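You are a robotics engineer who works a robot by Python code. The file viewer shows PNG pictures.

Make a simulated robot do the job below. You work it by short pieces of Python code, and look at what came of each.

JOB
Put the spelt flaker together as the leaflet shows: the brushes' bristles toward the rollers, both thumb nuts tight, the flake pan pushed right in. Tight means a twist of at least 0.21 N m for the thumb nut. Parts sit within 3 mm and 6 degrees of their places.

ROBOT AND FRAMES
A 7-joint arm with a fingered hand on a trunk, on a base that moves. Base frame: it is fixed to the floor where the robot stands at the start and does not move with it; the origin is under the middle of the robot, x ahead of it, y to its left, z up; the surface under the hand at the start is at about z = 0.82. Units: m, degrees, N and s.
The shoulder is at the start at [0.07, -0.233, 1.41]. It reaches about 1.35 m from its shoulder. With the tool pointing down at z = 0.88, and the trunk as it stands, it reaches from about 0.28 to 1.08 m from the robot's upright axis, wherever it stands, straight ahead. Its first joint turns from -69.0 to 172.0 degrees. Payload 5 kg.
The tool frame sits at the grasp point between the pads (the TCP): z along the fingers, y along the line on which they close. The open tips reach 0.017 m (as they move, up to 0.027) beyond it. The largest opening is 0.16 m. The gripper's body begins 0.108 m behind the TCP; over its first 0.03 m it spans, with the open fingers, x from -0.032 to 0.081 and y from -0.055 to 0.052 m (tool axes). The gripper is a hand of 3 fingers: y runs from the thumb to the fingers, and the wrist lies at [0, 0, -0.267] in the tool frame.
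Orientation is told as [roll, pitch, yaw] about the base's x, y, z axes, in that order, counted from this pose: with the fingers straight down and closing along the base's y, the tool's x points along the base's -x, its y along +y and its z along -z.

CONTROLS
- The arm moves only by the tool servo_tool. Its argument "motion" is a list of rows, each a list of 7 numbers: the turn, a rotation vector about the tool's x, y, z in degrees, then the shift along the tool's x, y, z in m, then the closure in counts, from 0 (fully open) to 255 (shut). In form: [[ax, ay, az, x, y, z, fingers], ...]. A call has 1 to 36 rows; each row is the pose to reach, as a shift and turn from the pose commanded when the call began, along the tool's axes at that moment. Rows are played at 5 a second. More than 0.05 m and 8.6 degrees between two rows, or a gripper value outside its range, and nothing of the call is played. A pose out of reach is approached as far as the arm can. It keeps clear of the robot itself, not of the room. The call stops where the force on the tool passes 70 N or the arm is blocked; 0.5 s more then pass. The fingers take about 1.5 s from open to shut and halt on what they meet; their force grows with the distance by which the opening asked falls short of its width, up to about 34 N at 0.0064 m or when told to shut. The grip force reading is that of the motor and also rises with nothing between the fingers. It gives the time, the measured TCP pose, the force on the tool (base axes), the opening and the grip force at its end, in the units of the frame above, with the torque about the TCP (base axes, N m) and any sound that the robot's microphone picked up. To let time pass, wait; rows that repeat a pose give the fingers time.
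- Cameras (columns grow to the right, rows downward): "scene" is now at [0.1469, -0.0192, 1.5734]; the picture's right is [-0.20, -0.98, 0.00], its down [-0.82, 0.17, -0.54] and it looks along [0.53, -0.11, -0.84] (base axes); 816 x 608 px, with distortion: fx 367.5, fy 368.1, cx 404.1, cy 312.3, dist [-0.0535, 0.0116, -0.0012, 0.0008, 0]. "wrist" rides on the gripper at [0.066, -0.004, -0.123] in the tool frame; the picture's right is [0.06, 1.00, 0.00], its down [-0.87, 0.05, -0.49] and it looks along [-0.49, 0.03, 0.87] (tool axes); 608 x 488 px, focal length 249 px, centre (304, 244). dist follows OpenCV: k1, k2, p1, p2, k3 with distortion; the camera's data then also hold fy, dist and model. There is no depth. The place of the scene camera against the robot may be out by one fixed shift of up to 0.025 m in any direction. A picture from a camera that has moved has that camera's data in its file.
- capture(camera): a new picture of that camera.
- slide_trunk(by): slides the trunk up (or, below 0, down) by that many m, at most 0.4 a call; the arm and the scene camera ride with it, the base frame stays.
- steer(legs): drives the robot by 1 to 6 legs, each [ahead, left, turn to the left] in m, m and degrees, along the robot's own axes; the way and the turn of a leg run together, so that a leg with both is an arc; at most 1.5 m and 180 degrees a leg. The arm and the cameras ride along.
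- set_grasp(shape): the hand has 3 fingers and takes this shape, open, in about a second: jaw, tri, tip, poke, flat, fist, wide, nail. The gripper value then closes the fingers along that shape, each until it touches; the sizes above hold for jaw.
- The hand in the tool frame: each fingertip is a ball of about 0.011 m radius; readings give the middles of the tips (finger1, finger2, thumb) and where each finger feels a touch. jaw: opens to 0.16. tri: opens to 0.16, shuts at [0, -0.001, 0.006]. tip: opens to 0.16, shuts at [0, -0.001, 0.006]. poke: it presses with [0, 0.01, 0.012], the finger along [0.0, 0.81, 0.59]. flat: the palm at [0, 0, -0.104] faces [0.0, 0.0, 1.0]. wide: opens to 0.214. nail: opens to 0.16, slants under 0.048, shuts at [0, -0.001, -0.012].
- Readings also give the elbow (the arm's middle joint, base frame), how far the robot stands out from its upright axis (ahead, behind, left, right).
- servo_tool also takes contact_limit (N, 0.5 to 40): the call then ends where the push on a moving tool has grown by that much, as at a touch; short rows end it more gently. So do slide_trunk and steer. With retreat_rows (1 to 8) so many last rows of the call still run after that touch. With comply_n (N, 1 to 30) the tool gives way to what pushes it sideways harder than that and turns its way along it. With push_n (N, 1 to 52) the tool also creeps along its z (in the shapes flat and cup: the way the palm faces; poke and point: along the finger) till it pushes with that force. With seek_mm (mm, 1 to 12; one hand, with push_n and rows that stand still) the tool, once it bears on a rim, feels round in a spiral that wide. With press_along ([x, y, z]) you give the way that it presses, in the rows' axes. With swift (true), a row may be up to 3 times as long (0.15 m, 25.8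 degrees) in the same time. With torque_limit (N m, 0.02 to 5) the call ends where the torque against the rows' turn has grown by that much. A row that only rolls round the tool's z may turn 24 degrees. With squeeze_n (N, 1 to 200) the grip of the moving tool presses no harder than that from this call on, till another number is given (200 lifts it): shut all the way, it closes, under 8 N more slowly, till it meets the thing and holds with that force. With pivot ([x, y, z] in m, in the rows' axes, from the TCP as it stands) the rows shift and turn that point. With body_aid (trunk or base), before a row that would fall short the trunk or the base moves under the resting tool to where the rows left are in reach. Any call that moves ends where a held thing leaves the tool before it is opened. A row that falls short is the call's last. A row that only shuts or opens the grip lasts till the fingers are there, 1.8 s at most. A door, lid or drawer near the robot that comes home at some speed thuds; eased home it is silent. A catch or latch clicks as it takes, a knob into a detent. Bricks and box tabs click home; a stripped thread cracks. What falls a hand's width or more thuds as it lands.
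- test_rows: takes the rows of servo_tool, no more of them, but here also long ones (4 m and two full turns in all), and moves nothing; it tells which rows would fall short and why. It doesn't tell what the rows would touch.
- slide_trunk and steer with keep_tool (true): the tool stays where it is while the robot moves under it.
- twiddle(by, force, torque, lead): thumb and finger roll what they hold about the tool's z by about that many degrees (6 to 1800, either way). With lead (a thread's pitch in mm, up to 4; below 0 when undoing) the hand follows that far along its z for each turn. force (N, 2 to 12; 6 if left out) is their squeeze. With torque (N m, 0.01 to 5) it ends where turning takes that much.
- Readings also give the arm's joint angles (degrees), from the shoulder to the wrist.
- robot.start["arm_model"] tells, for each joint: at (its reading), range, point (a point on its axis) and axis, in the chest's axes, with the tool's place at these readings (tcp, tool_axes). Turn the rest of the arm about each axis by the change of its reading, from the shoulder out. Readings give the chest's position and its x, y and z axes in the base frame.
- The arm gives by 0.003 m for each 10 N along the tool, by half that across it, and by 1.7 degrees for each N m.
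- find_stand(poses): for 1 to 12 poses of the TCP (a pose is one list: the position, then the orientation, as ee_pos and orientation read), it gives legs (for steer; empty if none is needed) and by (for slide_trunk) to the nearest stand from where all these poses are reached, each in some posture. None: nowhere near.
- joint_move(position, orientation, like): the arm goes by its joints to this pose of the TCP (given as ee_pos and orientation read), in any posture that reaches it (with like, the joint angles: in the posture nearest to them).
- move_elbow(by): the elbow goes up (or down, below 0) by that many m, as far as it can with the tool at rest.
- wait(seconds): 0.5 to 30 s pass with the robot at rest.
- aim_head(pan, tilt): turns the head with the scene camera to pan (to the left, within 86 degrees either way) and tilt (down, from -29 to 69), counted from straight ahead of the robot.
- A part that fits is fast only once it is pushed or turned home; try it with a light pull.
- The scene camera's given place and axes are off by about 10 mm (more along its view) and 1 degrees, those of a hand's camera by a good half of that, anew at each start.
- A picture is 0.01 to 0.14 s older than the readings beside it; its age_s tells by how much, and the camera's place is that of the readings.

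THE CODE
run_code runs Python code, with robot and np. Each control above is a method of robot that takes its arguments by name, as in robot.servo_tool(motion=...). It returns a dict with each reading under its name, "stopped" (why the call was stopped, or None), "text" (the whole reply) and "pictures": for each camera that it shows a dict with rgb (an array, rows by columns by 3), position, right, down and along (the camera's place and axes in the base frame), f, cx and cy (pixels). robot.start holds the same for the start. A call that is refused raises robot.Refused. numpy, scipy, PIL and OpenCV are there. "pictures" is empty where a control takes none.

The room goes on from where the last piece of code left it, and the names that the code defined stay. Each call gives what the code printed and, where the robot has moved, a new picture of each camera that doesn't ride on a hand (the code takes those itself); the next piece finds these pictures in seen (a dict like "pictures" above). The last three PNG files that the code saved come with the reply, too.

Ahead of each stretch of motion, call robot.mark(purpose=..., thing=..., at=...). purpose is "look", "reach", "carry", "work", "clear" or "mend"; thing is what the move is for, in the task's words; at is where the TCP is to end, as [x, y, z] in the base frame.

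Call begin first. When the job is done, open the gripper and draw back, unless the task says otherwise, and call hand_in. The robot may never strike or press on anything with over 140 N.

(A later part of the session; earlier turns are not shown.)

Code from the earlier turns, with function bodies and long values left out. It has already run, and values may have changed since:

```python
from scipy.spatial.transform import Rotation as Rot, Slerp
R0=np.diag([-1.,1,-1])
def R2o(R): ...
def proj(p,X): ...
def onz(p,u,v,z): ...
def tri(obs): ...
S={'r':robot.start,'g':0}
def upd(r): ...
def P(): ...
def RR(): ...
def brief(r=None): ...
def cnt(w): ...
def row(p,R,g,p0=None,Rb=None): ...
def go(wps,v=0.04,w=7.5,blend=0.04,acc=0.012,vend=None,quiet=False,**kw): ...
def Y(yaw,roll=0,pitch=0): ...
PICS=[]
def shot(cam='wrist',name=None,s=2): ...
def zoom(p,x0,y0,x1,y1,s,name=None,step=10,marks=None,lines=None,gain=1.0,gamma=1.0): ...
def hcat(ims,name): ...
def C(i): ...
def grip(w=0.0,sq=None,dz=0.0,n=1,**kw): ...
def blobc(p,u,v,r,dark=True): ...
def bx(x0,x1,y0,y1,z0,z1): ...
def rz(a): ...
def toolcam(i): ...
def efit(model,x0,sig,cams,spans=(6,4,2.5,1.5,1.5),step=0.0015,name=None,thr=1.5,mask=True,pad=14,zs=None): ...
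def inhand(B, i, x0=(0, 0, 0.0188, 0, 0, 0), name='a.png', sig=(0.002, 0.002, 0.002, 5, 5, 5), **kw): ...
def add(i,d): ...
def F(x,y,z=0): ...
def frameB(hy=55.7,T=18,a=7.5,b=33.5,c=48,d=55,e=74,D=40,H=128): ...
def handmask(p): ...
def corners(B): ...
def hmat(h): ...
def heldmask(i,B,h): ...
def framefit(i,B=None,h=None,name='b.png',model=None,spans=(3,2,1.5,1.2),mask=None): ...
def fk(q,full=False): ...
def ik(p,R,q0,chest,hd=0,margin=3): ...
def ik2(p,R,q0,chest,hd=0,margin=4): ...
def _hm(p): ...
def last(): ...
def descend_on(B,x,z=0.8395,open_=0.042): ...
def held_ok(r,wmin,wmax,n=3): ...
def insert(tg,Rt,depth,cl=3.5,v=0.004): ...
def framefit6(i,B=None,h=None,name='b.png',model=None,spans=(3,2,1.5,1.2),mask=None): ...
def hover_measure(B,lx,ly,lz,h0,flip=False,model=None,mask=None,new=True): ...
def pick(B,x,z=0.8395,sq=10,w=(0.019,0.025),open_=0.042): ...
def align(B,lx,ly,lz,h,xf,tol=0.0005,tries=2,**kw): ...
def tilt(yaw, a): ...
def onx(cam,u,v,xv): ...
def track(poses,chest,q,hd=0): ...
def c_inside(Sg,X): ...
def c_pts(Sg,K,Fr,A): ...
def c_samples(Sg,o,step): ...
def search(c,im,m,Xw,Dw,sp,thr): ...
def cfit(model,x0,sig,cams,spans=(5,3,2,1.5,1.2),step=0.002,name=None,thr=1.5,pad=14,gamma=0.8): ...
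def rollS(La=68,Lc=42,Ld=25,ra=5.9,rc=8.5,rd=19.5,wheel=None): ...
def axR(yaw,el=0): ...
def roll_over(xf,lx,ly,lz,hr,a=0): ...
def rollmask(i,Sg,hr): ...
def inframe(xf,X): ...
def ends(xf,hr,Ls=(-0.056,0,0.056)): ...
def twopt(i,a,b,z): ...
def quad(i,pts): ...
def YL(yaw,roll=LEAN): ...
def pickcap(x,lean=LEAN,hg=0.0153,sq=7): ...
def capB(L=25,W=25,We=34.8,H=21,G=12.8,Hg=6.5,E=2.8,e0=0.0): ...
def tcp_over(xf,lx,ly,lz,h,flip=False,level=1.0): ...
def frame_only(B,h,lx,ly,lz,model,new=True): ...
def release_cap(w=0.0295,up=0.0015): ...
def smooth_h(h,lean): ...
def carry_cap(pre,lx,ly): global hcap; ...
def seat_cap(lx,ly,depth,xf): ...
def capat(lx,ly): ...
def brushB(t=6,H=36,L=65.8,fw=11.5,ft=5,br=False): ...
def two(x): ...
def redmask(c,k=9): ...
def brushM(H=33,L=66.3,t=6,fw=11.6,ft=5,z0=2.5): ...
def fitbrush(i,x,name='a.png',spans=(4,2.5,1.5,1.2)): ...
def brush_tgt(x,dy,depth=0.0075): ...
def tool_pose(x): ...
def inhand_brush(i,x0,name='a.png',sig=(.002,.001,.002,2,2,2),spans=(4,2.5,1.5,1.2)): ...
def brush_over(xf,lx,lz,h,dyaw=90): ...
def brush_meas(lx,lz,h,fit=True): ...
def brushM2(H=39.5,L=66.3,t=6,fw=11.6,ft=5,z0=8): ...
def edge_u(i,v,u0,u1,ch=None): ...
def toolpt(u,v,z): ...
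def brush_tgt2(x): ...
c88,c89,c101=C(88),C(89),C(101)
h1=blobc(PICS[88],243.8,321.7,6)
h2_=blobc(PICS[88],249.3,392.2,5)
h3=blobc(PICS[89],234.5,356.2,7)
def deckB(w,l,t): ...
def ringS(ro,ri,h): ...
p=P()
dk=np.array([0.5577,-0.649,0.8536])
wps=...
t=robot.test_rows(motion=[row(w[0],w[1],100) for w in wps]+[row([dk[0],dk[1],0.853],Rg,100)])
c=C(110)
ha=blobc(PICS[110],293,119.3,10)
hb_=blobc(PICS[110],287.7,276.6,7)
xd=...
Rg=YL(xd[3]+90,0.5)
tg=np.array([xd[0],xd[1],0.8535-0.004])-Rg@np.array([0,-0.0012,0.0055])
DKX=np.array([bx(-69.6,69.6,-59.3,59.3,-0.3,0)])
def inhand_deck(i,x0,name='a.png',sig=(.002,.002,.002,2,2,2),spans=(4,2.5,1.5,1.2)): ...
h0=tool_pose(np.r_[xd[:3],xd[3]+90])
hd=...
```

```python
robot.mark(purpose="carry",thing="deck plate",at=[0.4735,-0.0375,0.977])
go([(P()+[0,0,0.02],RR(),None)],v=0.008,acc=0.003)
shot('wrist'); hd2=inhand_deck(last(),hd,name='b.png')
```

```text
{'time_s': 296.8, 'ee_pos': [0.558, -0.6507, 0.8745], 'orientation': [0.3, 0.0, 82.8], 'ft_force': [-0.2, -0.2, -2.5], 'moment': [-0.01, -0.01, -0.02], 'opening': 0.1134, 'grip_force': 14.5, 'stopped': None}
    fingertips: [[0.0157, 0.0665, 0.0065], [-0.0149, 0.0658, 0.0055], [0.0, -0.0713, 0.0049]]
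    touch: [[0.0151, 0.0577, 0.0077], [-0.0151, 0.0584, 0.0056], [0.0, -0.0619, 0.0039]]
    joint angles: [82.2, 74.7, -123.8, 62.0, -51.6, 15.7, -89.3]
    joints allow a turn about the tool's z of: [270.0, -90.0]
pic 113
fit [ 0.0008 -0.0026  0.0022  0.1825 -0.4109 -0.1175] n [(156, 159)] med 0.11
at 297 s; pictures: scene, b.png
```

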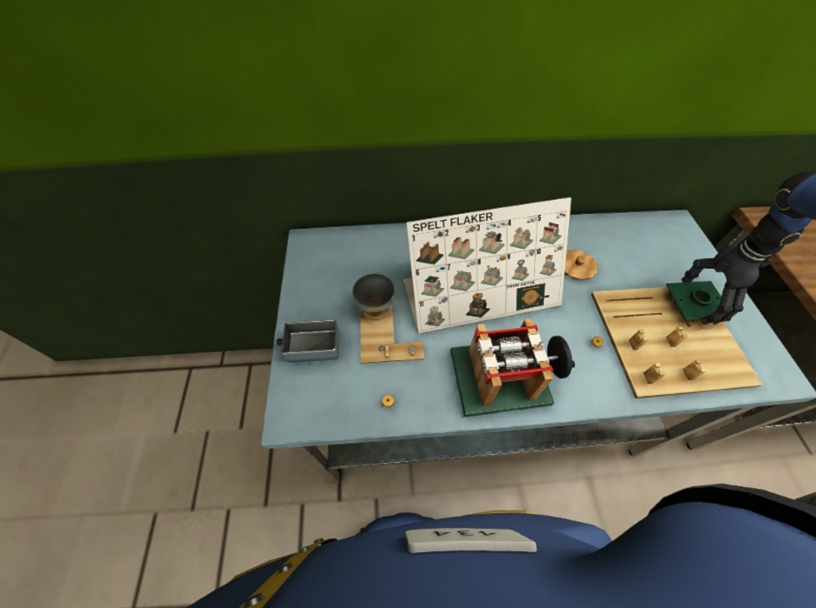

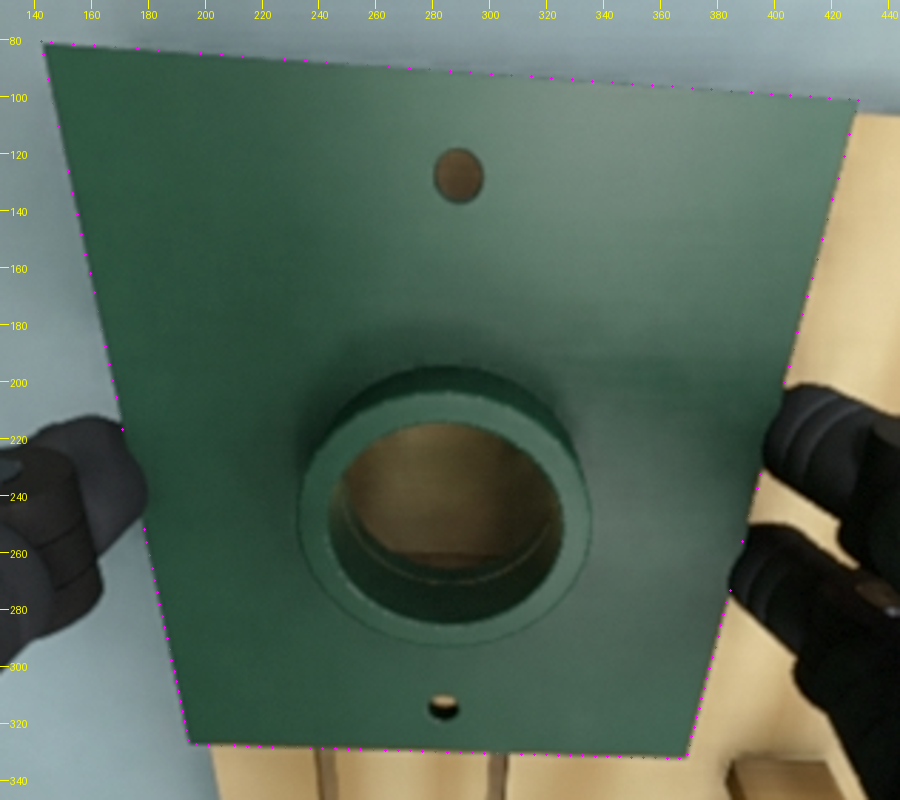

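```python
FN2=np.array([0.4737,-0.0378,0.9705,-4.4])
def deck_over(xf,lz,h):
    Rt=Y(xf[3]+90)@Rot.from_rotvec(h[3:],degrees=True).as_matrix().T
    return xf[:3]+np.array([0,0,lz+0.005])-Rt@h[:3],Rt
tg,Rt=deck_over(FN2,0.032,hd2); print(tg,R2o(Rt))
p=P()
go([([p[0],p[1],0.96],None,None),([0.51,-0.36,1.05],Rt,None),([tg[0],tg[1],1.05],Rt,None),(tg,Rt,None)],v=0.035,acc=0.005,vend=0.004,blend=0.04,squeeze_n=20)
shot('wrist','w.png'); hd3=inhand_deck(last(),hd2,name='b.png')
```

```text
[ 0.4712 -0.0368  1.0097] [ 0.1821  0.4111 85.4831]
{'time_s': 298.4, 'ee_pos': [0.5585, -0.6503, 0.9431], 'orientation': [0.2, 0.0, 82.9], 'ft_force': [0.5, -0.2, 0.7], 'moment': [-0.01, 0.0, 0.02], 'opening': 0.0734, 'grip_force': 0.1, 'stopped': 'stopped in row 7: the held thing left the tool; the commanded pose is now the measured one'}
    fingertips: [[0.0147, 0.042, 0.0057], [-0.0153, 0.0397, 0.006], [-0.0002, -0.0535, 0.005]]
    joint angles: [89.2, 78.8, -120.9, 66.2, -60.4, 11.7, -92.3]
    joints allow a turn about the tool's z of: [270.0, -80.0]
    stopped in row 7: the held thing left the tool; the commanded pose is now the measured one
pic 114
fit [ 0.0002 -0.001   0.0029 -0.191  -1.1854  0.1122] n [(46, 138)] med 0.15
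at 299 s; pictures: scene, w.png, b.png
```

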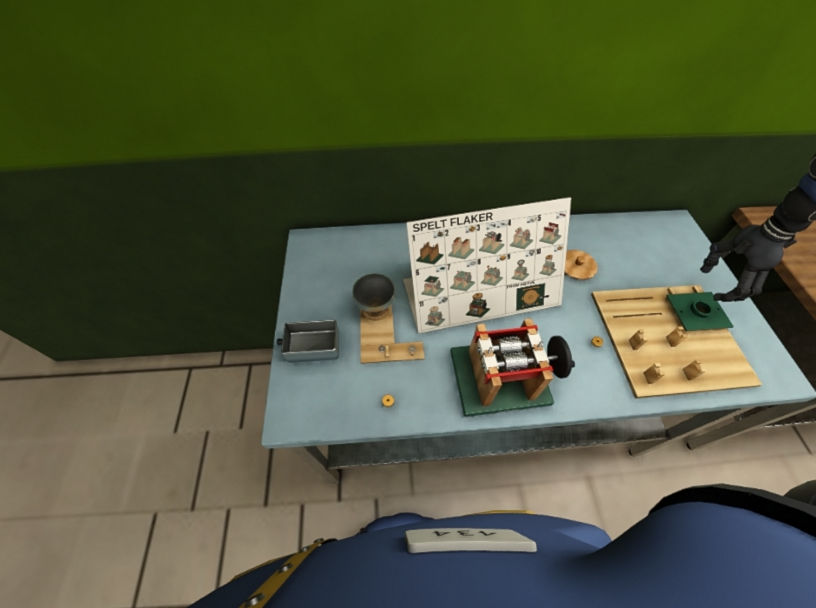

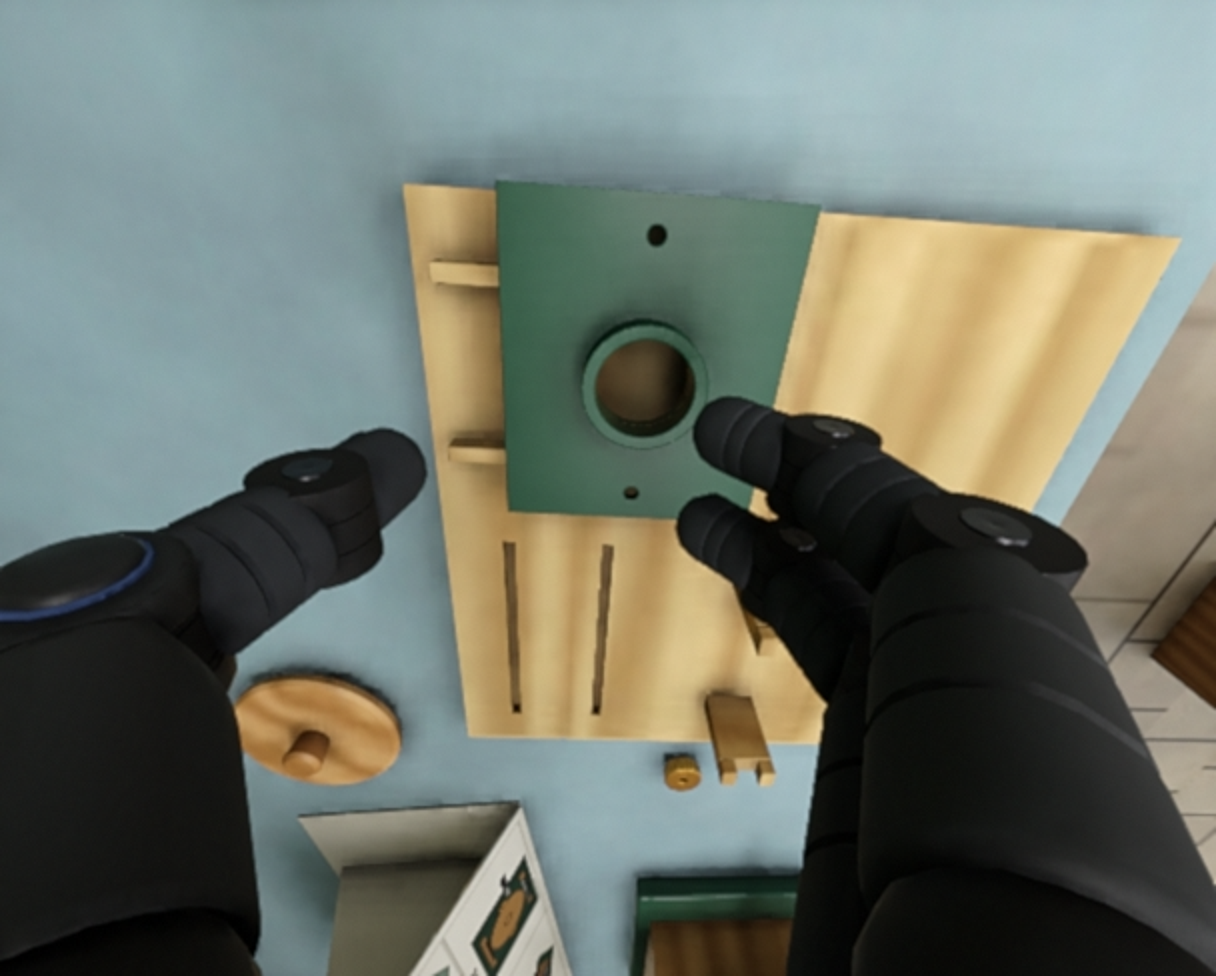

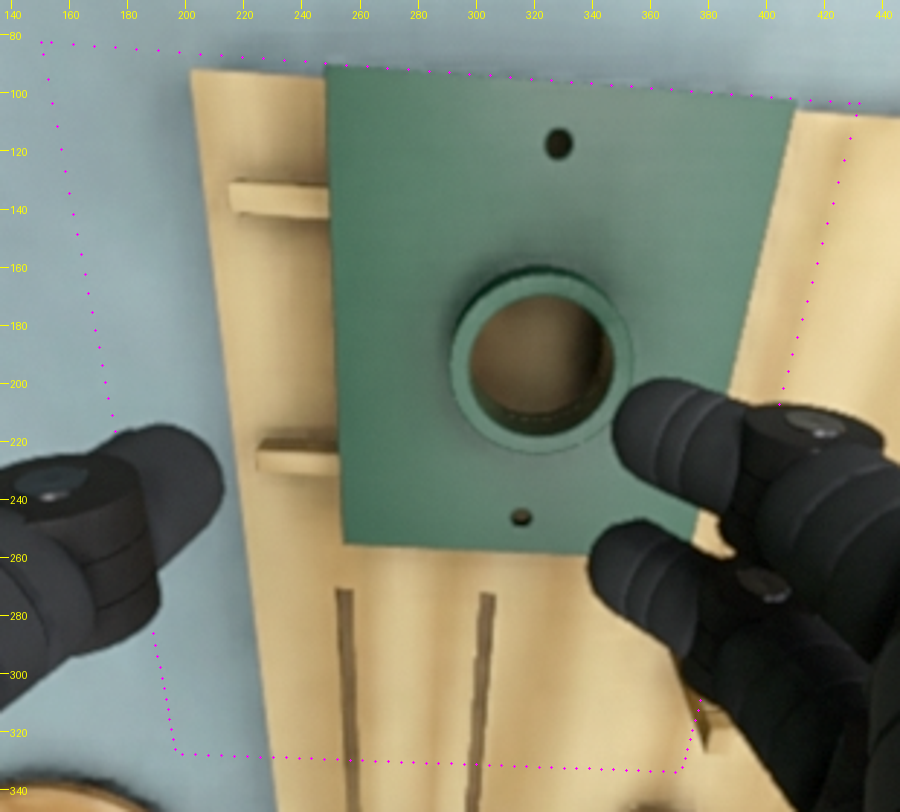

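```python
print(S['r']['text'])
c=C(114)
ha=blobc(PICS[114],328.3,117.3,8); hb_=blobc(PICS[114],315.5,246.3,6)
a=onz(c,*ha,0.8535); b=onz(c,*hb_,0.8535); print((a+b)/2,np.linalg.norm(a-b))
xd=efit(lambda x:(np.array([bx(-59.3,59.3,-69.6,69.6,-0.3,0)]),x[:3],Rot.from_rotvec([x[4],x[5],0],degrees=True).as_matrix()@rz(x[3])),[*((a+b)/2),-7,0,0],[.002,.002,0.002,1,1,1],[c],spans=(4,3,2,1.5),name='a.png',step=0.003)
# board and rail heights, plate thickness
print('board corner',tri([(c,201.8,92.3),(C(110),169.5,84.3),(C(88),313.3,387.5)]))
print('rail end',tri([(c,215.5,130.5),(C(88),305.5,384.5)]))
zoom(PICS[111],270,300,305,330,25,'b.png',gamma=0.6,step=5)
```

```text
time_s: 298.4
ee_pos: [0.5585, -0.6503, 0.9431]
orientation: [0.2, 0.0, 82.9]
ft_force: [0.5, -0.2, 0.7]
moment: [-0.01, 0.0, 0.02]
opening: 0.0734
grip_force: 0.1
shape: tri
fingertips: [[0.0147, 0.042, 0.0057], [-0.0153, 0.0397, 0.006], [-0.0002, -0.0535, 0.005]]
joint angles: [89.2, 78.8, -120.9, 66.2, -60.4, 11.7, -92.3]
elbow: [0.2064, -0.4781, 1.5055]
joints allow a turn about the tool's z of: [270.0, -80.0]
trunk travel left (down, up): [-0.92, 0.02]
robot x, y, heading: [0.0016, 0.2973, -0.2]
stands out: [0.656, 0.28, 0.28, 1.036]
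chest position: [0.0051, 0.286, 1.5285]
chest axes: [[1.0, -0.0034, -0.0036], [0.0034, 1.0, 0.0076], [0.0036, -0.0076, 1.0]]
head pan, tilt: [-11.6, 56.9]
stopped in row 7: the held thing left the tool; the commanded pose is now the measured one
[ 0.5346 -0.6503  0.8535] 0.11137850424130771
fit [ 0.535  -0.6504  0.8529 -7.2013 -0.0089  0.4964] n [(179, 185)] med 0.15
board corner (array([ 0.6235, -0.7286,  0.8351]), [array([-0.5, -0.5]), array([1. , 0.7]), array([0.1, 0.1])])
rail end (array([ 0.6154, -0.7019,  0.8475]), [array([-0.2, -0. ]), array([-0.1, -0. ])])
at 299 s; pictures: a.png, b.png
```

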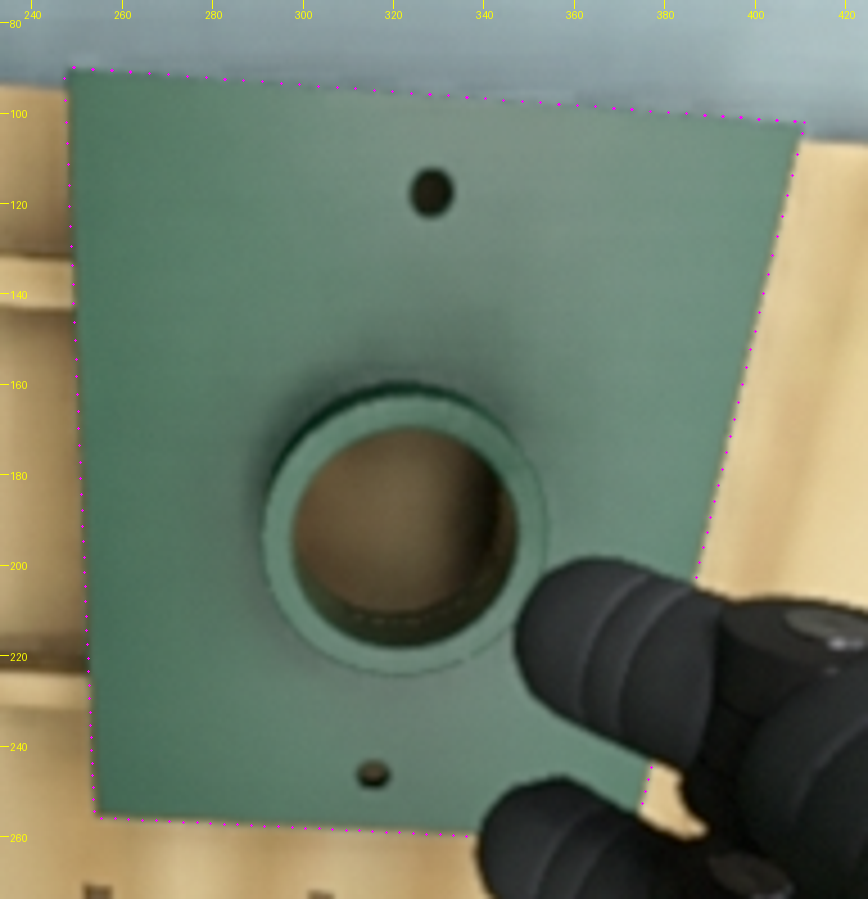

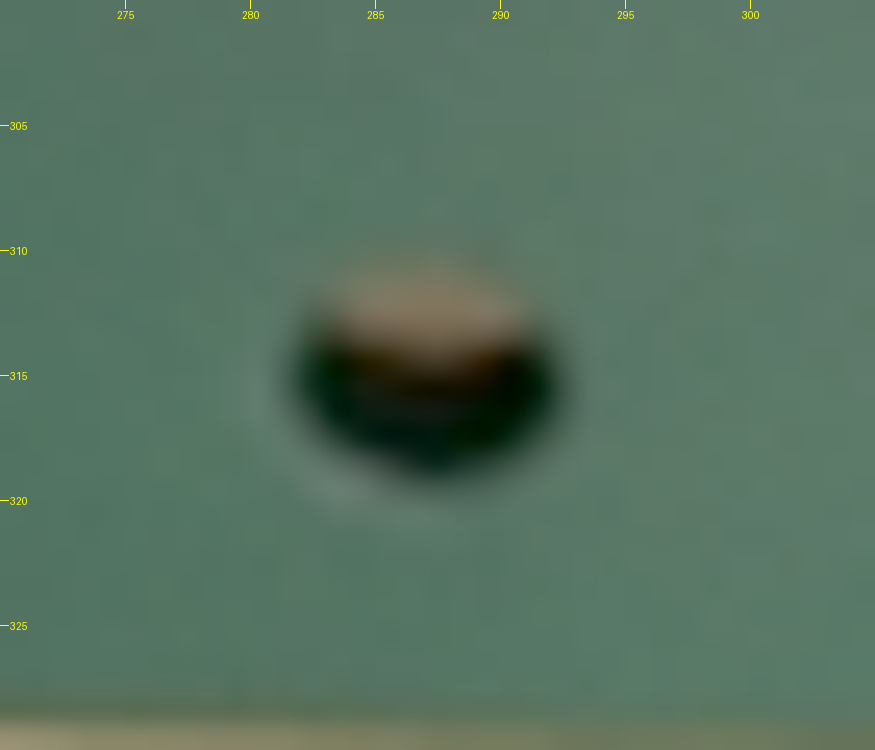

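```python
Rg=YL(xd[3]+90,0.9); tg=np.array([xd[0],xd[1],0.8475])-Rg@np.array([0,-0.0015,0.0055]); print(tg)
robot.mark(purpose="mend",thing="deck plate",at=[float(tg[0]),float(tg[1]),0.852])
go([(tg+[0,0,0.055],Rg,cnt(0.138)),(tg+[0,0,0.03],Rg,None),(tg+[0,0,0.003],Rg,cnt(0.134))],v=0.014,acc=0.005,vend=0.003,blend=0.015,quiet=True)
r=go([(P()-[0,0,0.007],RR(),None)],v=0.0012,acc=0.001,contact_limit=2.0)
shot('wrist'); h0=tool_pose(np.r_[xd[:3],xd[3]+90]); hd=inhand_deck(last(),h0,sig=(.002,.002,.002,.2,.2,2)); print(h0)
```

```text
[ 0.5336 -0.6502  0.853 ]
{'time_s': 303.0, 'ee_pos': [0.5324, -0.6492, 0.8512], 'orientation': [0.7, 0.0, 82.8], 'ft_force': [-0.2, 0.0, 0.6], 'moment': [0.0, -0.1, 0.0], 'opening': 0.135, 'grip_force': 0.0, 'stopped': None}
    fingertips: [[0.015, 0.076, 0.0072], [-0.0143, 0.0776, 0.0075], [0.0, -0.08, 0.0053]]
    touch: [-, -, [0.0002, -0.0854, 0.0164]]
    joint angles: [77.9, 75.7, -121.3, 62.9, -49.7, 15.0, -89.3]
    joints allow a turn about the tool's z of: [270.0, -90.0]
pic 115
fit [ 0.0004 -0.0016 -0.0017  0.6537  0.0045  0.132 ] n [(170, 174)] med 0.13
[ 0.0008 -0.0027 -0.0018  0.7    -0.      0.0013]
at 303 s; pictures: scene, a.png
```

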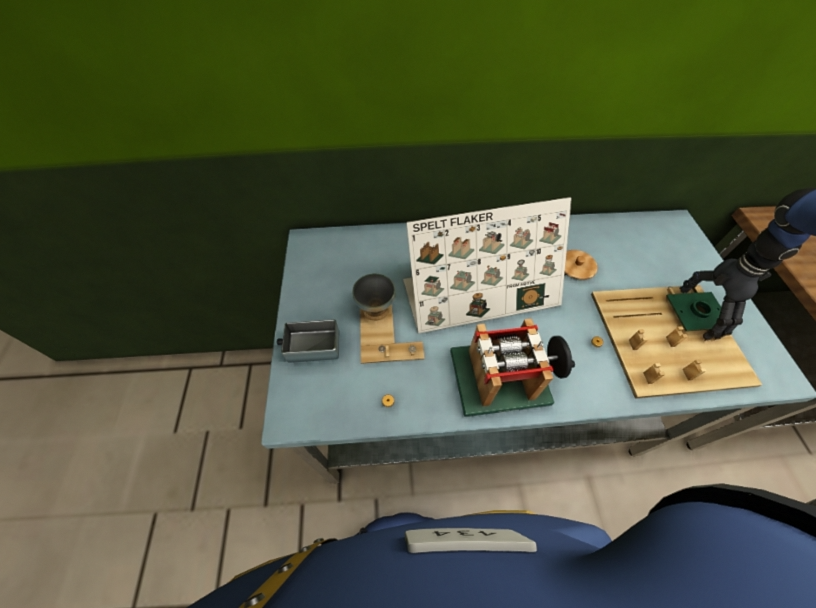

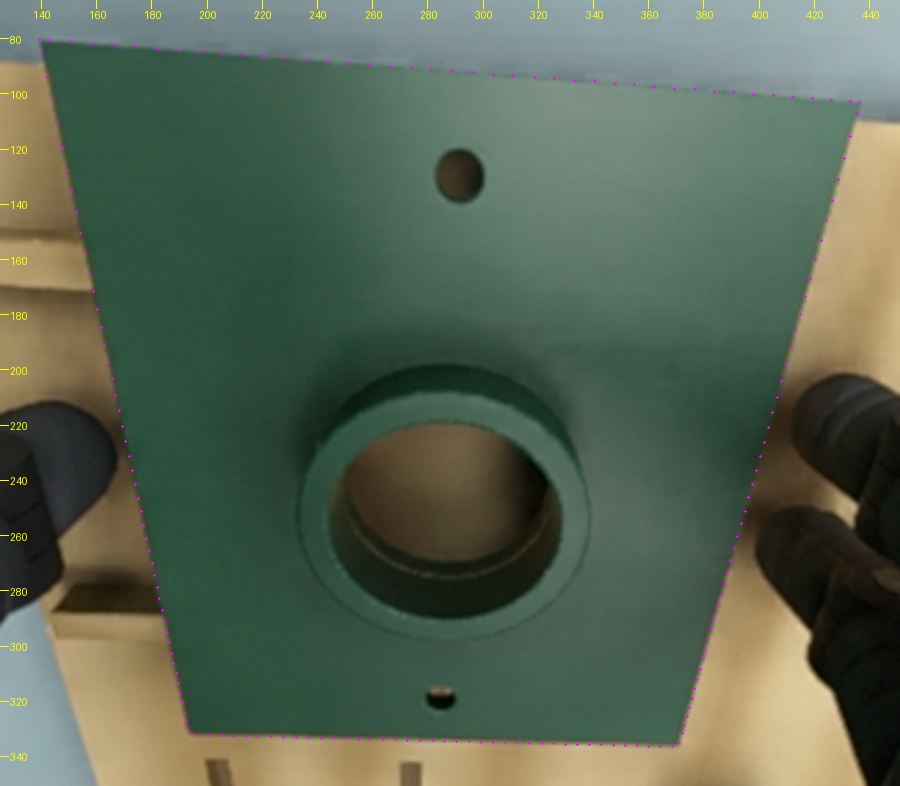

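```python
go([(P()+[0,0,0.0008],RR(),None)],v=0.002,acc=0.002,quiet=True)
r=grip(0,15,n=2); ok=held_ok(r,0.108,0.122)
shot('wrist'); hd=inhand_deck(last(),hd,name='b.png')
if ok:
    go([(P()+[0,0,0.008],RR(),None)],v=0.003,acc=0.002)
    shot('wrist'); hd2=inhand_deck(last(),hd,name='b.png')
    r=upd(robot.wait(seconds=1.5)); brief(r)
    shot('wrist','w.png'); hd3=inhand_deck(last(),hd2,name='b.png')
```

```text
{'time_s': 304.8, 'ee_pos': [0.5321, -0.6492, 0.8513], 'orientation': [0.7, 0.0, 82.7], 'ft_force': [-0.7, -1.3, 2.6], 'moment': [0.0, -0.19, -0.01], 'opening': 0.116, 'grip_force': 14.9, 'stopped': None}
    mean force: [0.23, -0.18, 1.85]
    fingertips: [[0.0147, 0.0676, 0.0055], [-0.0146, 0.0681, 0.0051], [-0.0003, -0.0723, 0.005]]
    touch: [[0.0163, 0.0601, 0.0073], [-0.0152, 0.0592, 0.0071], [0.0004, -0.0698, 0.0086]]
    joint angles: [77.9, 75.8, -121.2, 62.9, -49.6, 15.0, -89.3]
    joints allow a turn about the tool's z of: [270.0, -90.0]
pic 116
fit [ 0.0004 -0.0024 -0.0018  0.5633  0.0074  0.1344] n [(166, 168)] med 0.15
{'time_s': 306.0, 'ee_pos': [0.532, -0.6493, 0.8589], 'orientation': [0.8, 0.0, 82.8], 'ft_force': [-0.6, -0.5, -2.2], 'moment': [-0.04, 0.0, -0.02], 'opening': 0.1139, 'grip_force': 14.6, 'stopped': None}
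    fingertips: [[0.0154, 0.0668, 0.0067], [-0.0155, 0.0672, 0.0071], [0.0003, -0.0695, 0.0055]]
    touch: [[0.0157, 0.0588, 0.0061], [-0.015, 0.0586, 0.0059], [0.0001, -0.0613, 0.0023]]
    joint angles: [78.7, 76.2, -121.0, 63.4, -50.8, 14.5, -89.7]
    joints allow a turn about the tool's z of: [270.0, -90.0]
pic 117
fit [ 0.0004 -0.0021 -0.0012  0.3182 -0.0385  0.0988] n [(161, 163)] med 0.14
{'time_s': 307.5, 'ee_pos': [0.532, -0.6494, 0.8591], 'orientation': [0.8, 0.0, 82.8], 'ft_force': [-0.3, 0.8, -3.3], 'moment': [0.0, 0.02, 0.04], 'opening': 0.1139, 'grip_force': 15.1, 'stopped': None}
    mean force: [0.08, -0.06, -3.02]
    fingertips: [[0.0154, 0.0668, 0.0067], [-0.0155, 0.0672, 0.0071], [0.0003, -0.0695, 0.0055]]
    touch: [[0.0157, 0.0596, 0.0057], [-0.0142, 0.0593, 0.0057], [-0.0003, -0.0611, 0.0024]]
    joint angles: [78.7, 76.2, -121.0, 63.4, -50.8, 14.5, -89.7]
pic 118
fit [ 0.0004 -0.0021 -0.0012  0.2995 -0.0394  0.0985] n [(159, 162)] med 0.13
at 308 s; pictures: scene, w.png, b.png
```

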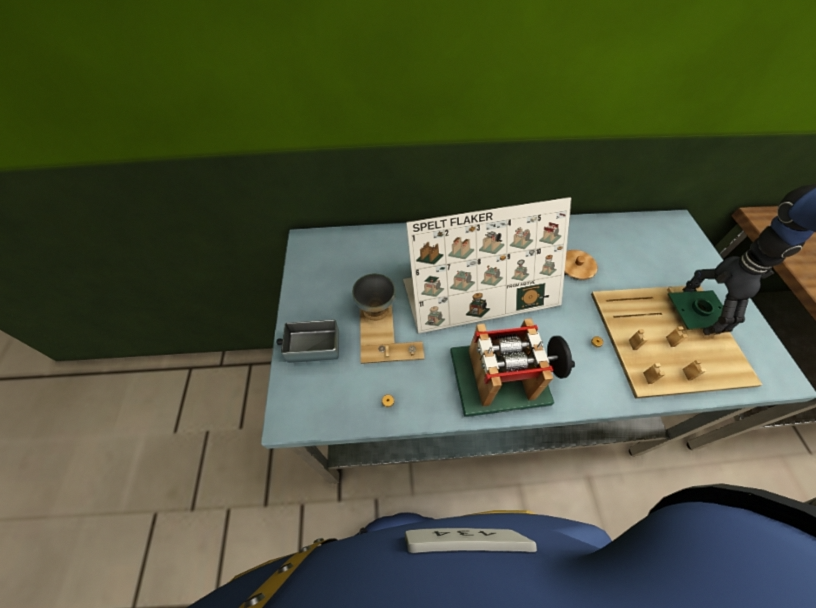

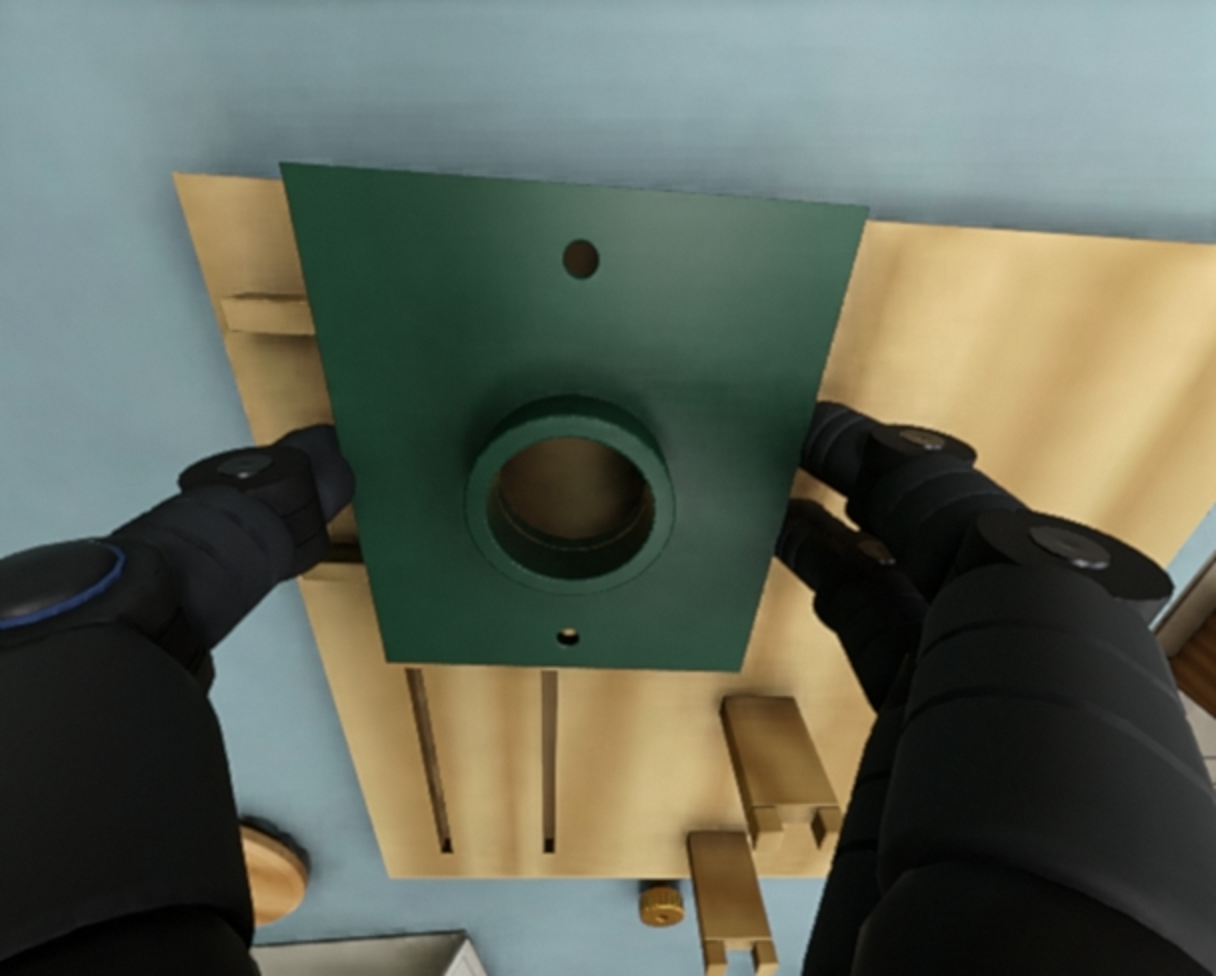

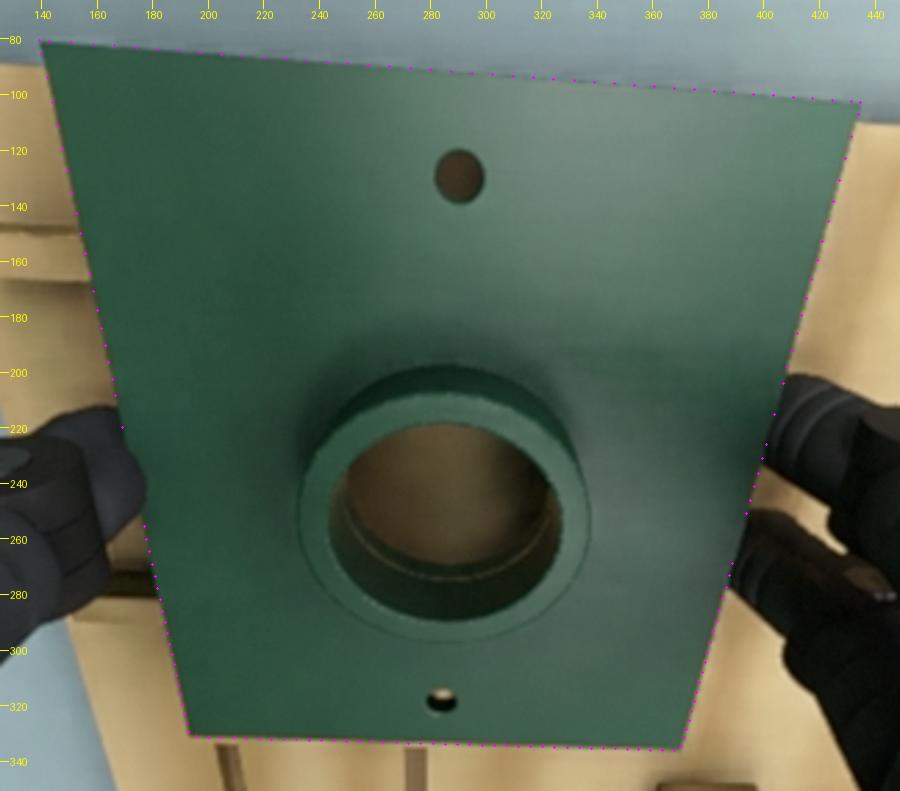

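```python
def deck_over(xf,lz,h):
    Rt=Y(xf[3]+90)@Rot.from_rotvec(h[3:],degrees=True).as_matrix().T
    return xf[:3]+np.array([0,0,lz+0.004])-Rt@h[:3],Rt
hD=hd3.copy(); tg,Rt=deck_over(FN2,0.034,hD); print(tg,R2o(Rt))
robot.mark(purpose="carry",thing="deck plate",at=[float(tg[0]),float(tg[1]),0.974])
p=P()
r=go([([p[0],p[1],0.93],None,None),([0.515,-0.50,0.96],None,None),([0.49,-0.29,1.04],Rt,None),([tg[0],tg[1],1.04],Rt,None),(tg,Rt,None)],v=0.025,acc=0.003,vend=0.003,blend=0.04)
shot('wrist','w.png'); hd4=inhand_deck(last(),hD,name='b.png')
```

```text
[ 0.4716 -0.0373  1.0073] [ 0.2995  0.0391 85.6986]
{'time_s': 316.2, 'ee_pos': [0.4727, -0.038, 1.0071], 'orientation': [0.1, -0.2, 85.7], 'ft_force': [-0.8, 0.1, 1.0], 'moment': [-0.01, 0.02, -0.01], 'opening': 0.1138, 'grip_force': 15.2, 'stopped': None}
    fingertips: [[0.0154, 0.0668, 0.0067], [-0.0155, 0.0672, 0.0071], [0.0003, -0.0695, 0.0055]]
    touch: [[0.0157, 0.0593, 0.0061], [-0.0151, 0.0589, 0.0076], [0.0007, -0.0613, 0.0029]]
    joint angles: [89.8, 62.3, -115.7, 134.4, -71.1, -17.9, -16.8]
    joints allow a turn about the tool's z of: [190.0, -150.0]
pic 119
fit [-0.     -0.0004  0.0007  1.6152 -0.1336 -0.2078] n [(132, 192)] med 0.18
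at 316 s; pictures: scene, w.png, b.png
```

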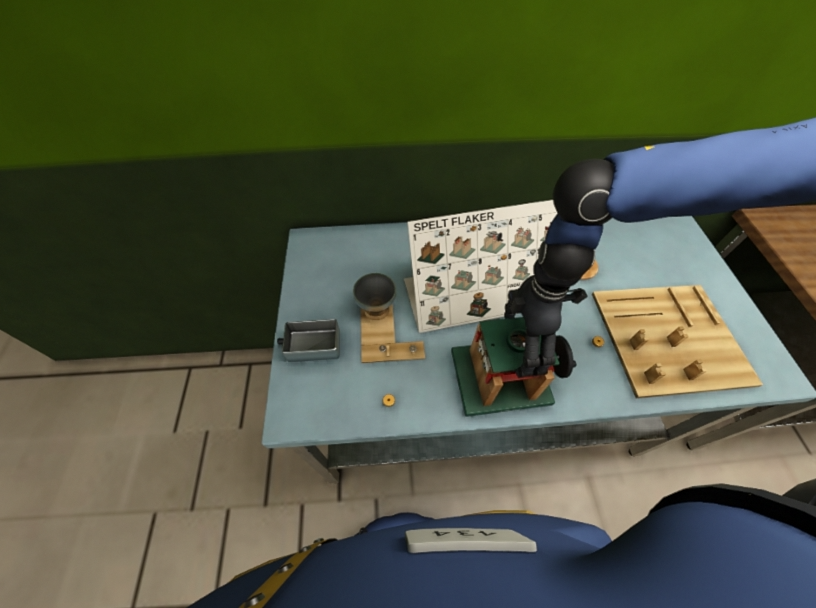

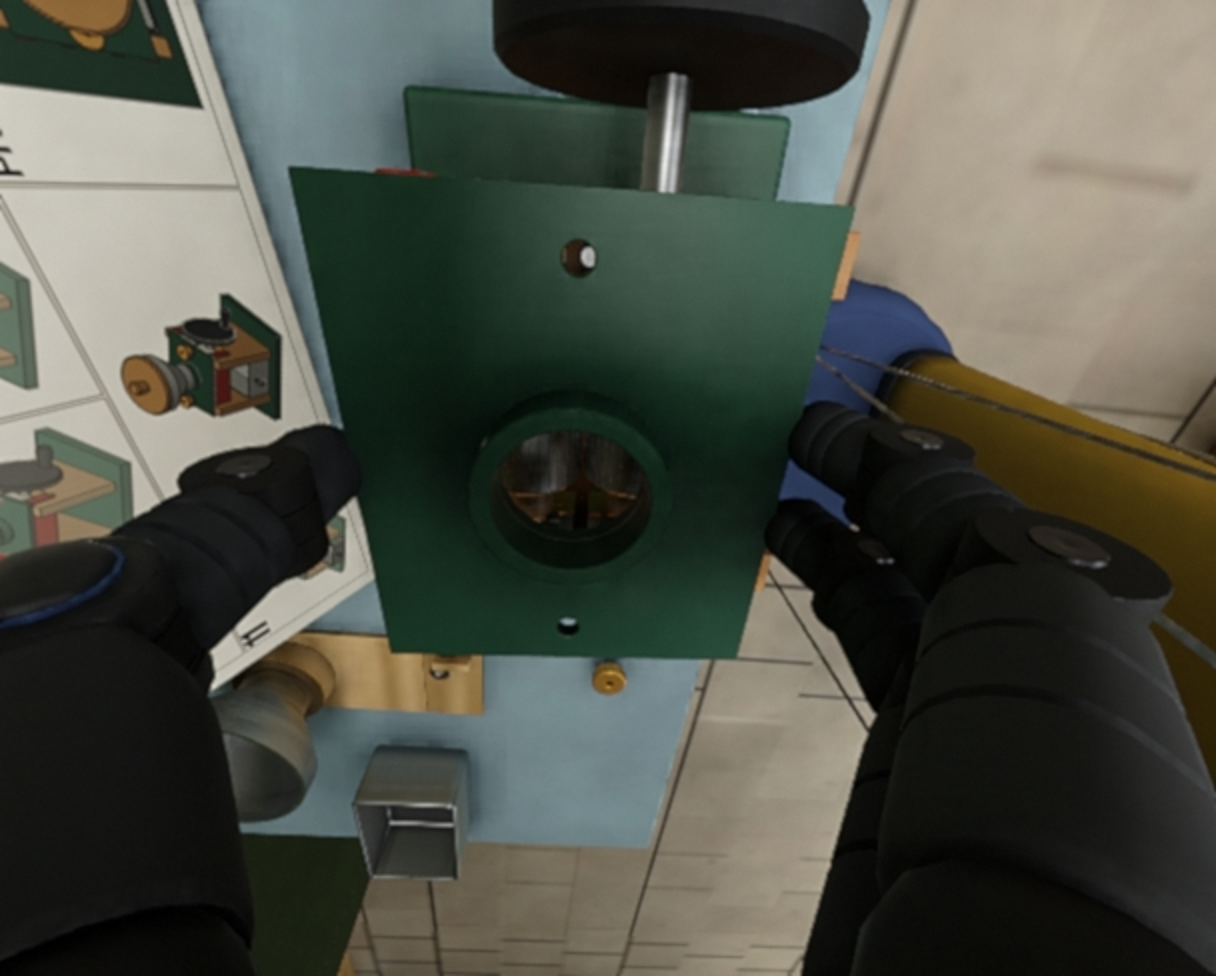

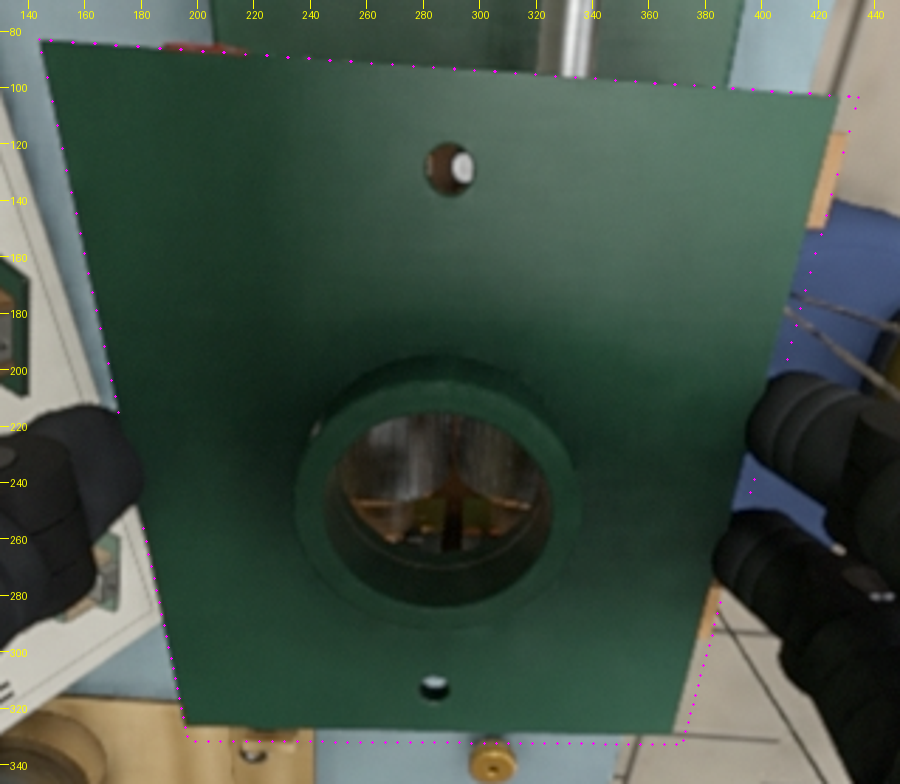

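```python
hd4=inhand_deck(119,[0.0004,-0.002,0.0035,0.8,0,0],name='b.png',spans=(3,2,1.5,1.2))
a=zoom(PICS[119],272,110,308,146,22,gamma=0.6,step=5); b=zoom(PICS[119],266,296,302,332,22,gamma=0.6,step=5); hcat([a,b],'a.png')
p=shot('scene'); uv=proj(C(last()),P())[0].astype(int); zoom(p,uv[0]-65,uv[1]-50,uv[0]+65,uv[1]+55,8,'c.png',gamma=0.7)
```

```text
fit [ 0.     -0.0024  0.0037  0.8555  0.0498 -0.1376] n [(182, 197)] med 0.15
pic 120
at 316 s; pictures: b.png, a.png, c.png
```

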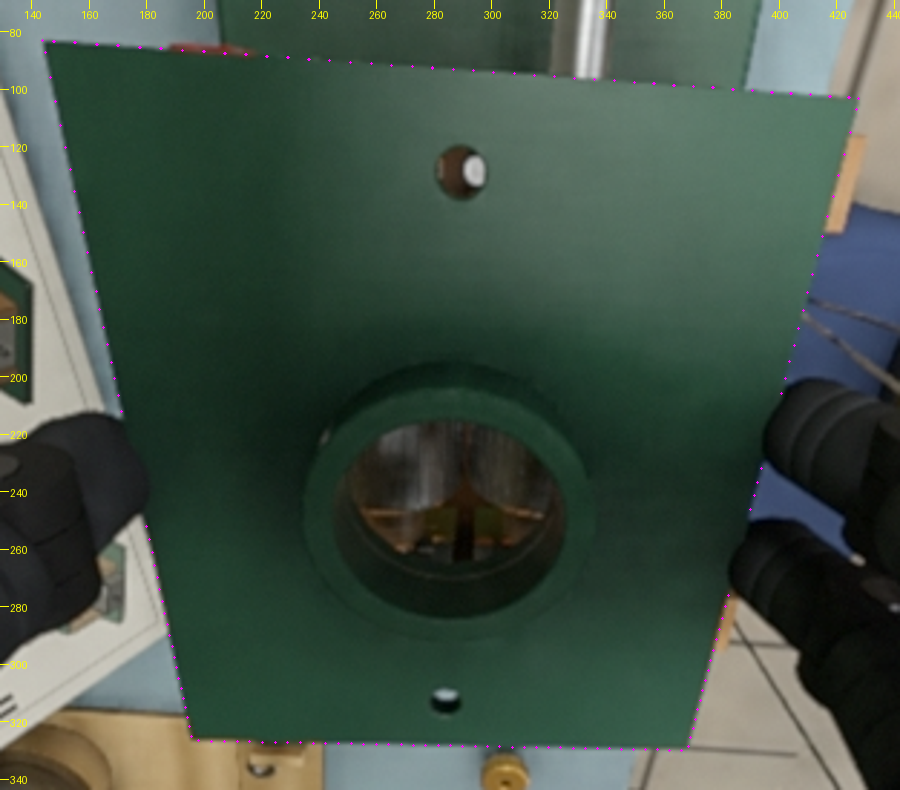

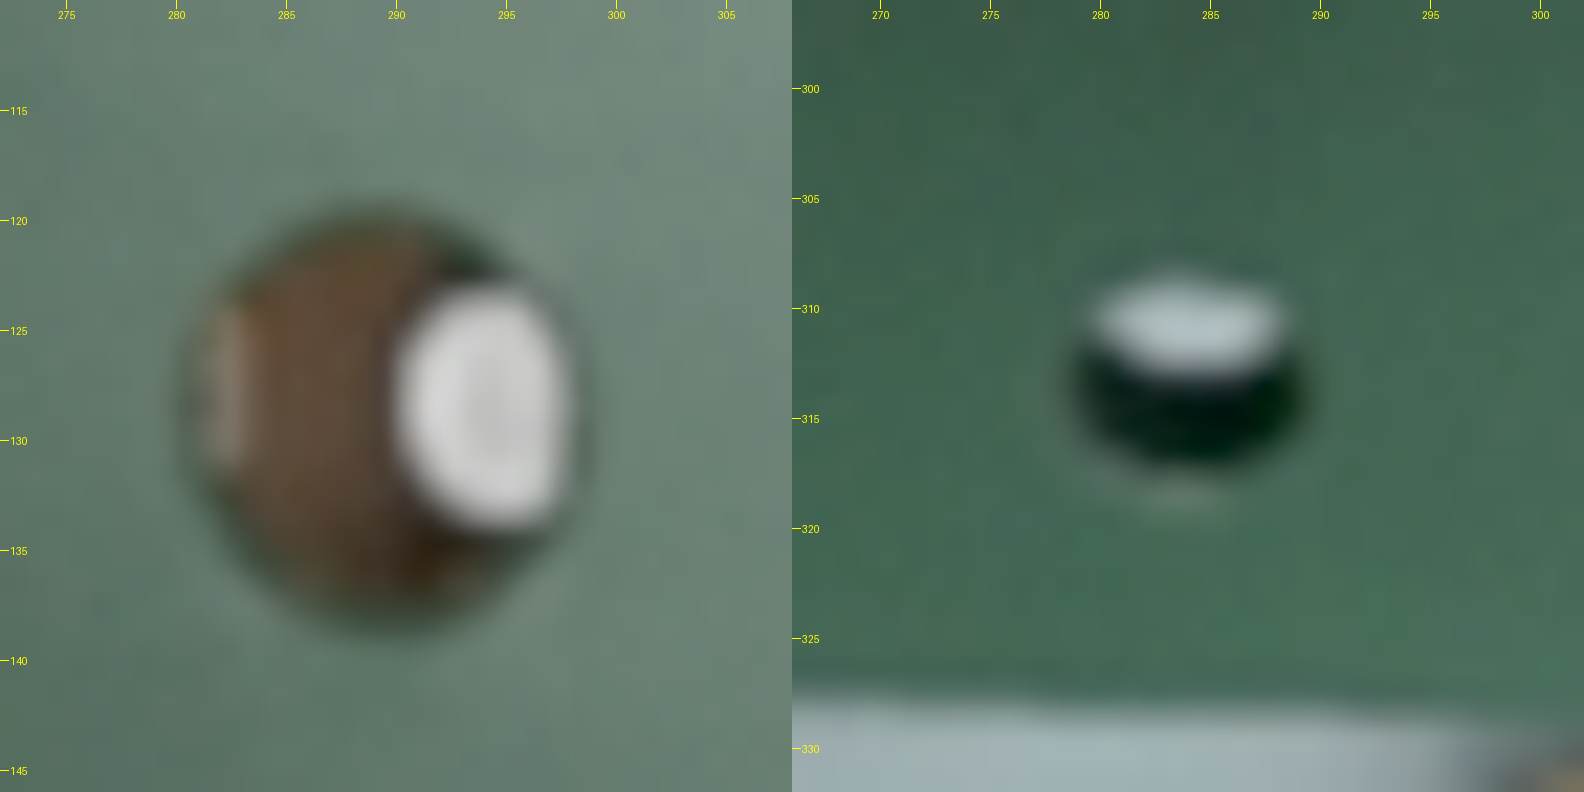

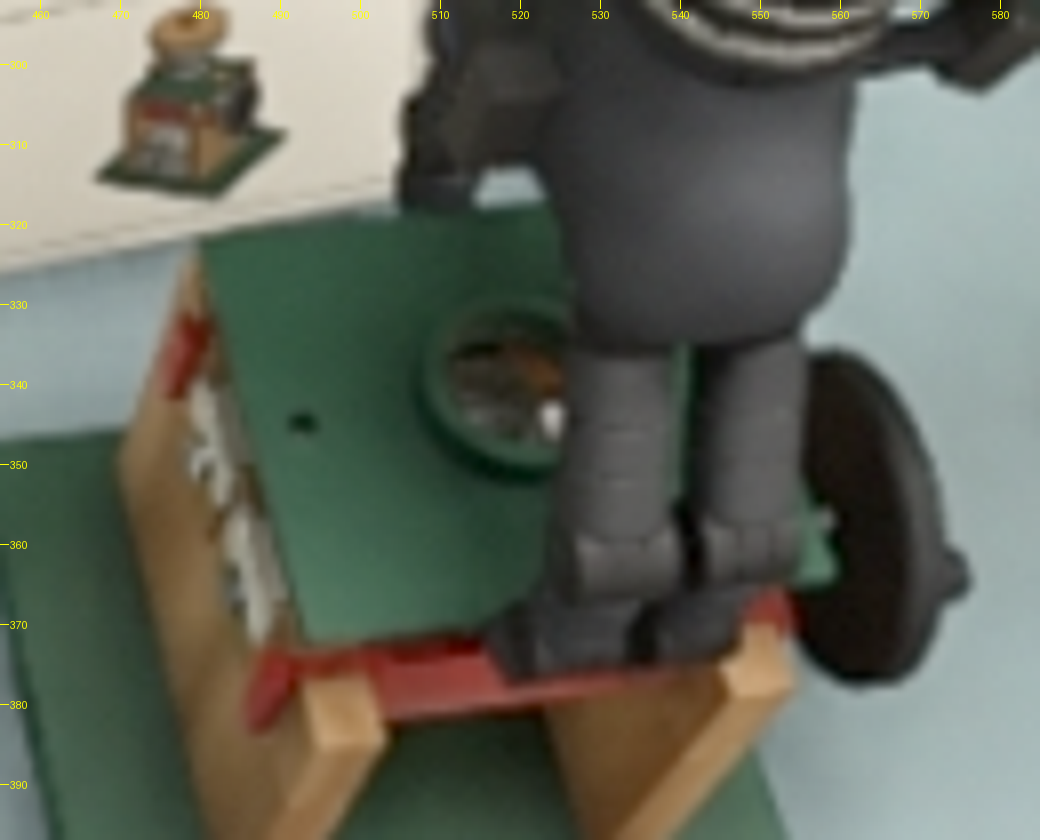

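```python
i=119; tc=toolcam(i)
a=zoom(PICS[i],408,108,440,156,16,gamma=0.7,step=5); b=zoom(PICS[i],368,262,400,310,16,gamma=0.7,step=5); hcat([a,b],'a.png')
def toolonz(u,v,zw):
    X=onz(C(i),u,v,zw); return PICS[i]['tR'].T@(X-PICS[i]['tp'])*1000, X
for v in (122,132,144):
    u=edge_u(i,v,int(431-(v-116)*0.24)-3,int(431-(v-116)*0.24)+3); print(v,u,toolonz(u,v+.5,0.9705))
for v in (282,287,291):
    u=edge_u(i,v,int(385.5-(v-277)*0.24)-1,int(385.5-(v-277)*0.24)+3); print(v,u,toolonz(u,v+.5,0.9705))
print('near hole',toolonz(289.3,129,1.0034),'far hole',toolonz(283.8,313,1.0034),'stud',toolonz(295.5,128.5,0.998))
print(S['r']['text'])
```

```text
122 429.2624939617242 (array([61.5767, 74.8139, 36.5159]), array([ 0.3934, -0.0937,  0.9705]))
132 426.26028954840865 (array([56.404 , 74.6882, 36.5337]), array([ 0.3939, -0.0885,  0.9705]))
144 423.493933479464 (array([49.9746, 75.0235, 36.5568]), array([ 0.3941, -0.0821,  0.9705]))
282 384.92334536587043 (array([-51.7593,  74.9749,  36.9118]), array([0.4018, 0.0194, 0.9705]))
287 384.68236354360636 (array([-56.7214,  75.8974,  36.9307]), array([0.4012, 0.0244, 0.9705]))
291 382.7825709299578 (array([-60.85  ,  75.2733,  36.9441]), array([0.4021, 0.0285, 0.9705]))
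near hole (array([56.0648, -2.4604,  3.5   ]), array([ 0.4709, -0.0941,  1.0034])) far hole (array([-55.2871,  -2.3901,   3.8888]), array([0.4792, 0.017 , 1.0034])) stud (array([56.0213,  0.2131,  8.9049]), array([ 0.4683, -0.0938,  0.998 ]))
time_s: 316.2
ee_pos: [0.4727, -0.038, 1.0071]
orientation: [0.1, -0.2, 85.7]
ft_force: [-0.8, 0.1, 1.0]
moment: [-0.01, 0.02, -0.01]
opening: 0.1138
grip_force: 15.2
shape: tri
fingertips: [[0.0154, 0.0668, 0.0067], [-0.0155, 0.0672, 0.0071], [0.0003, -0.0695, 0.0055]]
touch: [[0.0157, 0.0593, 0.0061], [-0.0151, 0.0589, 0.0076], [0.0007, -0.0613, 0.0029]]
joint angles: [89.8, 62.3, -115.7, 134.4, -71.1, -17.9, -16.8]
elbow: [0.3574, -0.4186, 1.5128]
joints allow a turn about the tool's z of: [190.0, -150.0]
trunk travel left (down, up): [-0.92, 0.02]
robot x, y, heading: [0.0016, 0.2973, -0.2]
stands out: [0.576, 0.28, 0.28, 0.81]
chest position: [0.0045, 0.29, 1.527]
chest axes: [[1.0, -0.0033, -0.0032], [0.0033, 1.0, 0.005], [0.0032, -0.005, 1.0]]
head pan, tilt: [-11.6, 56.9]
at 316 s; pictures: a.png
```

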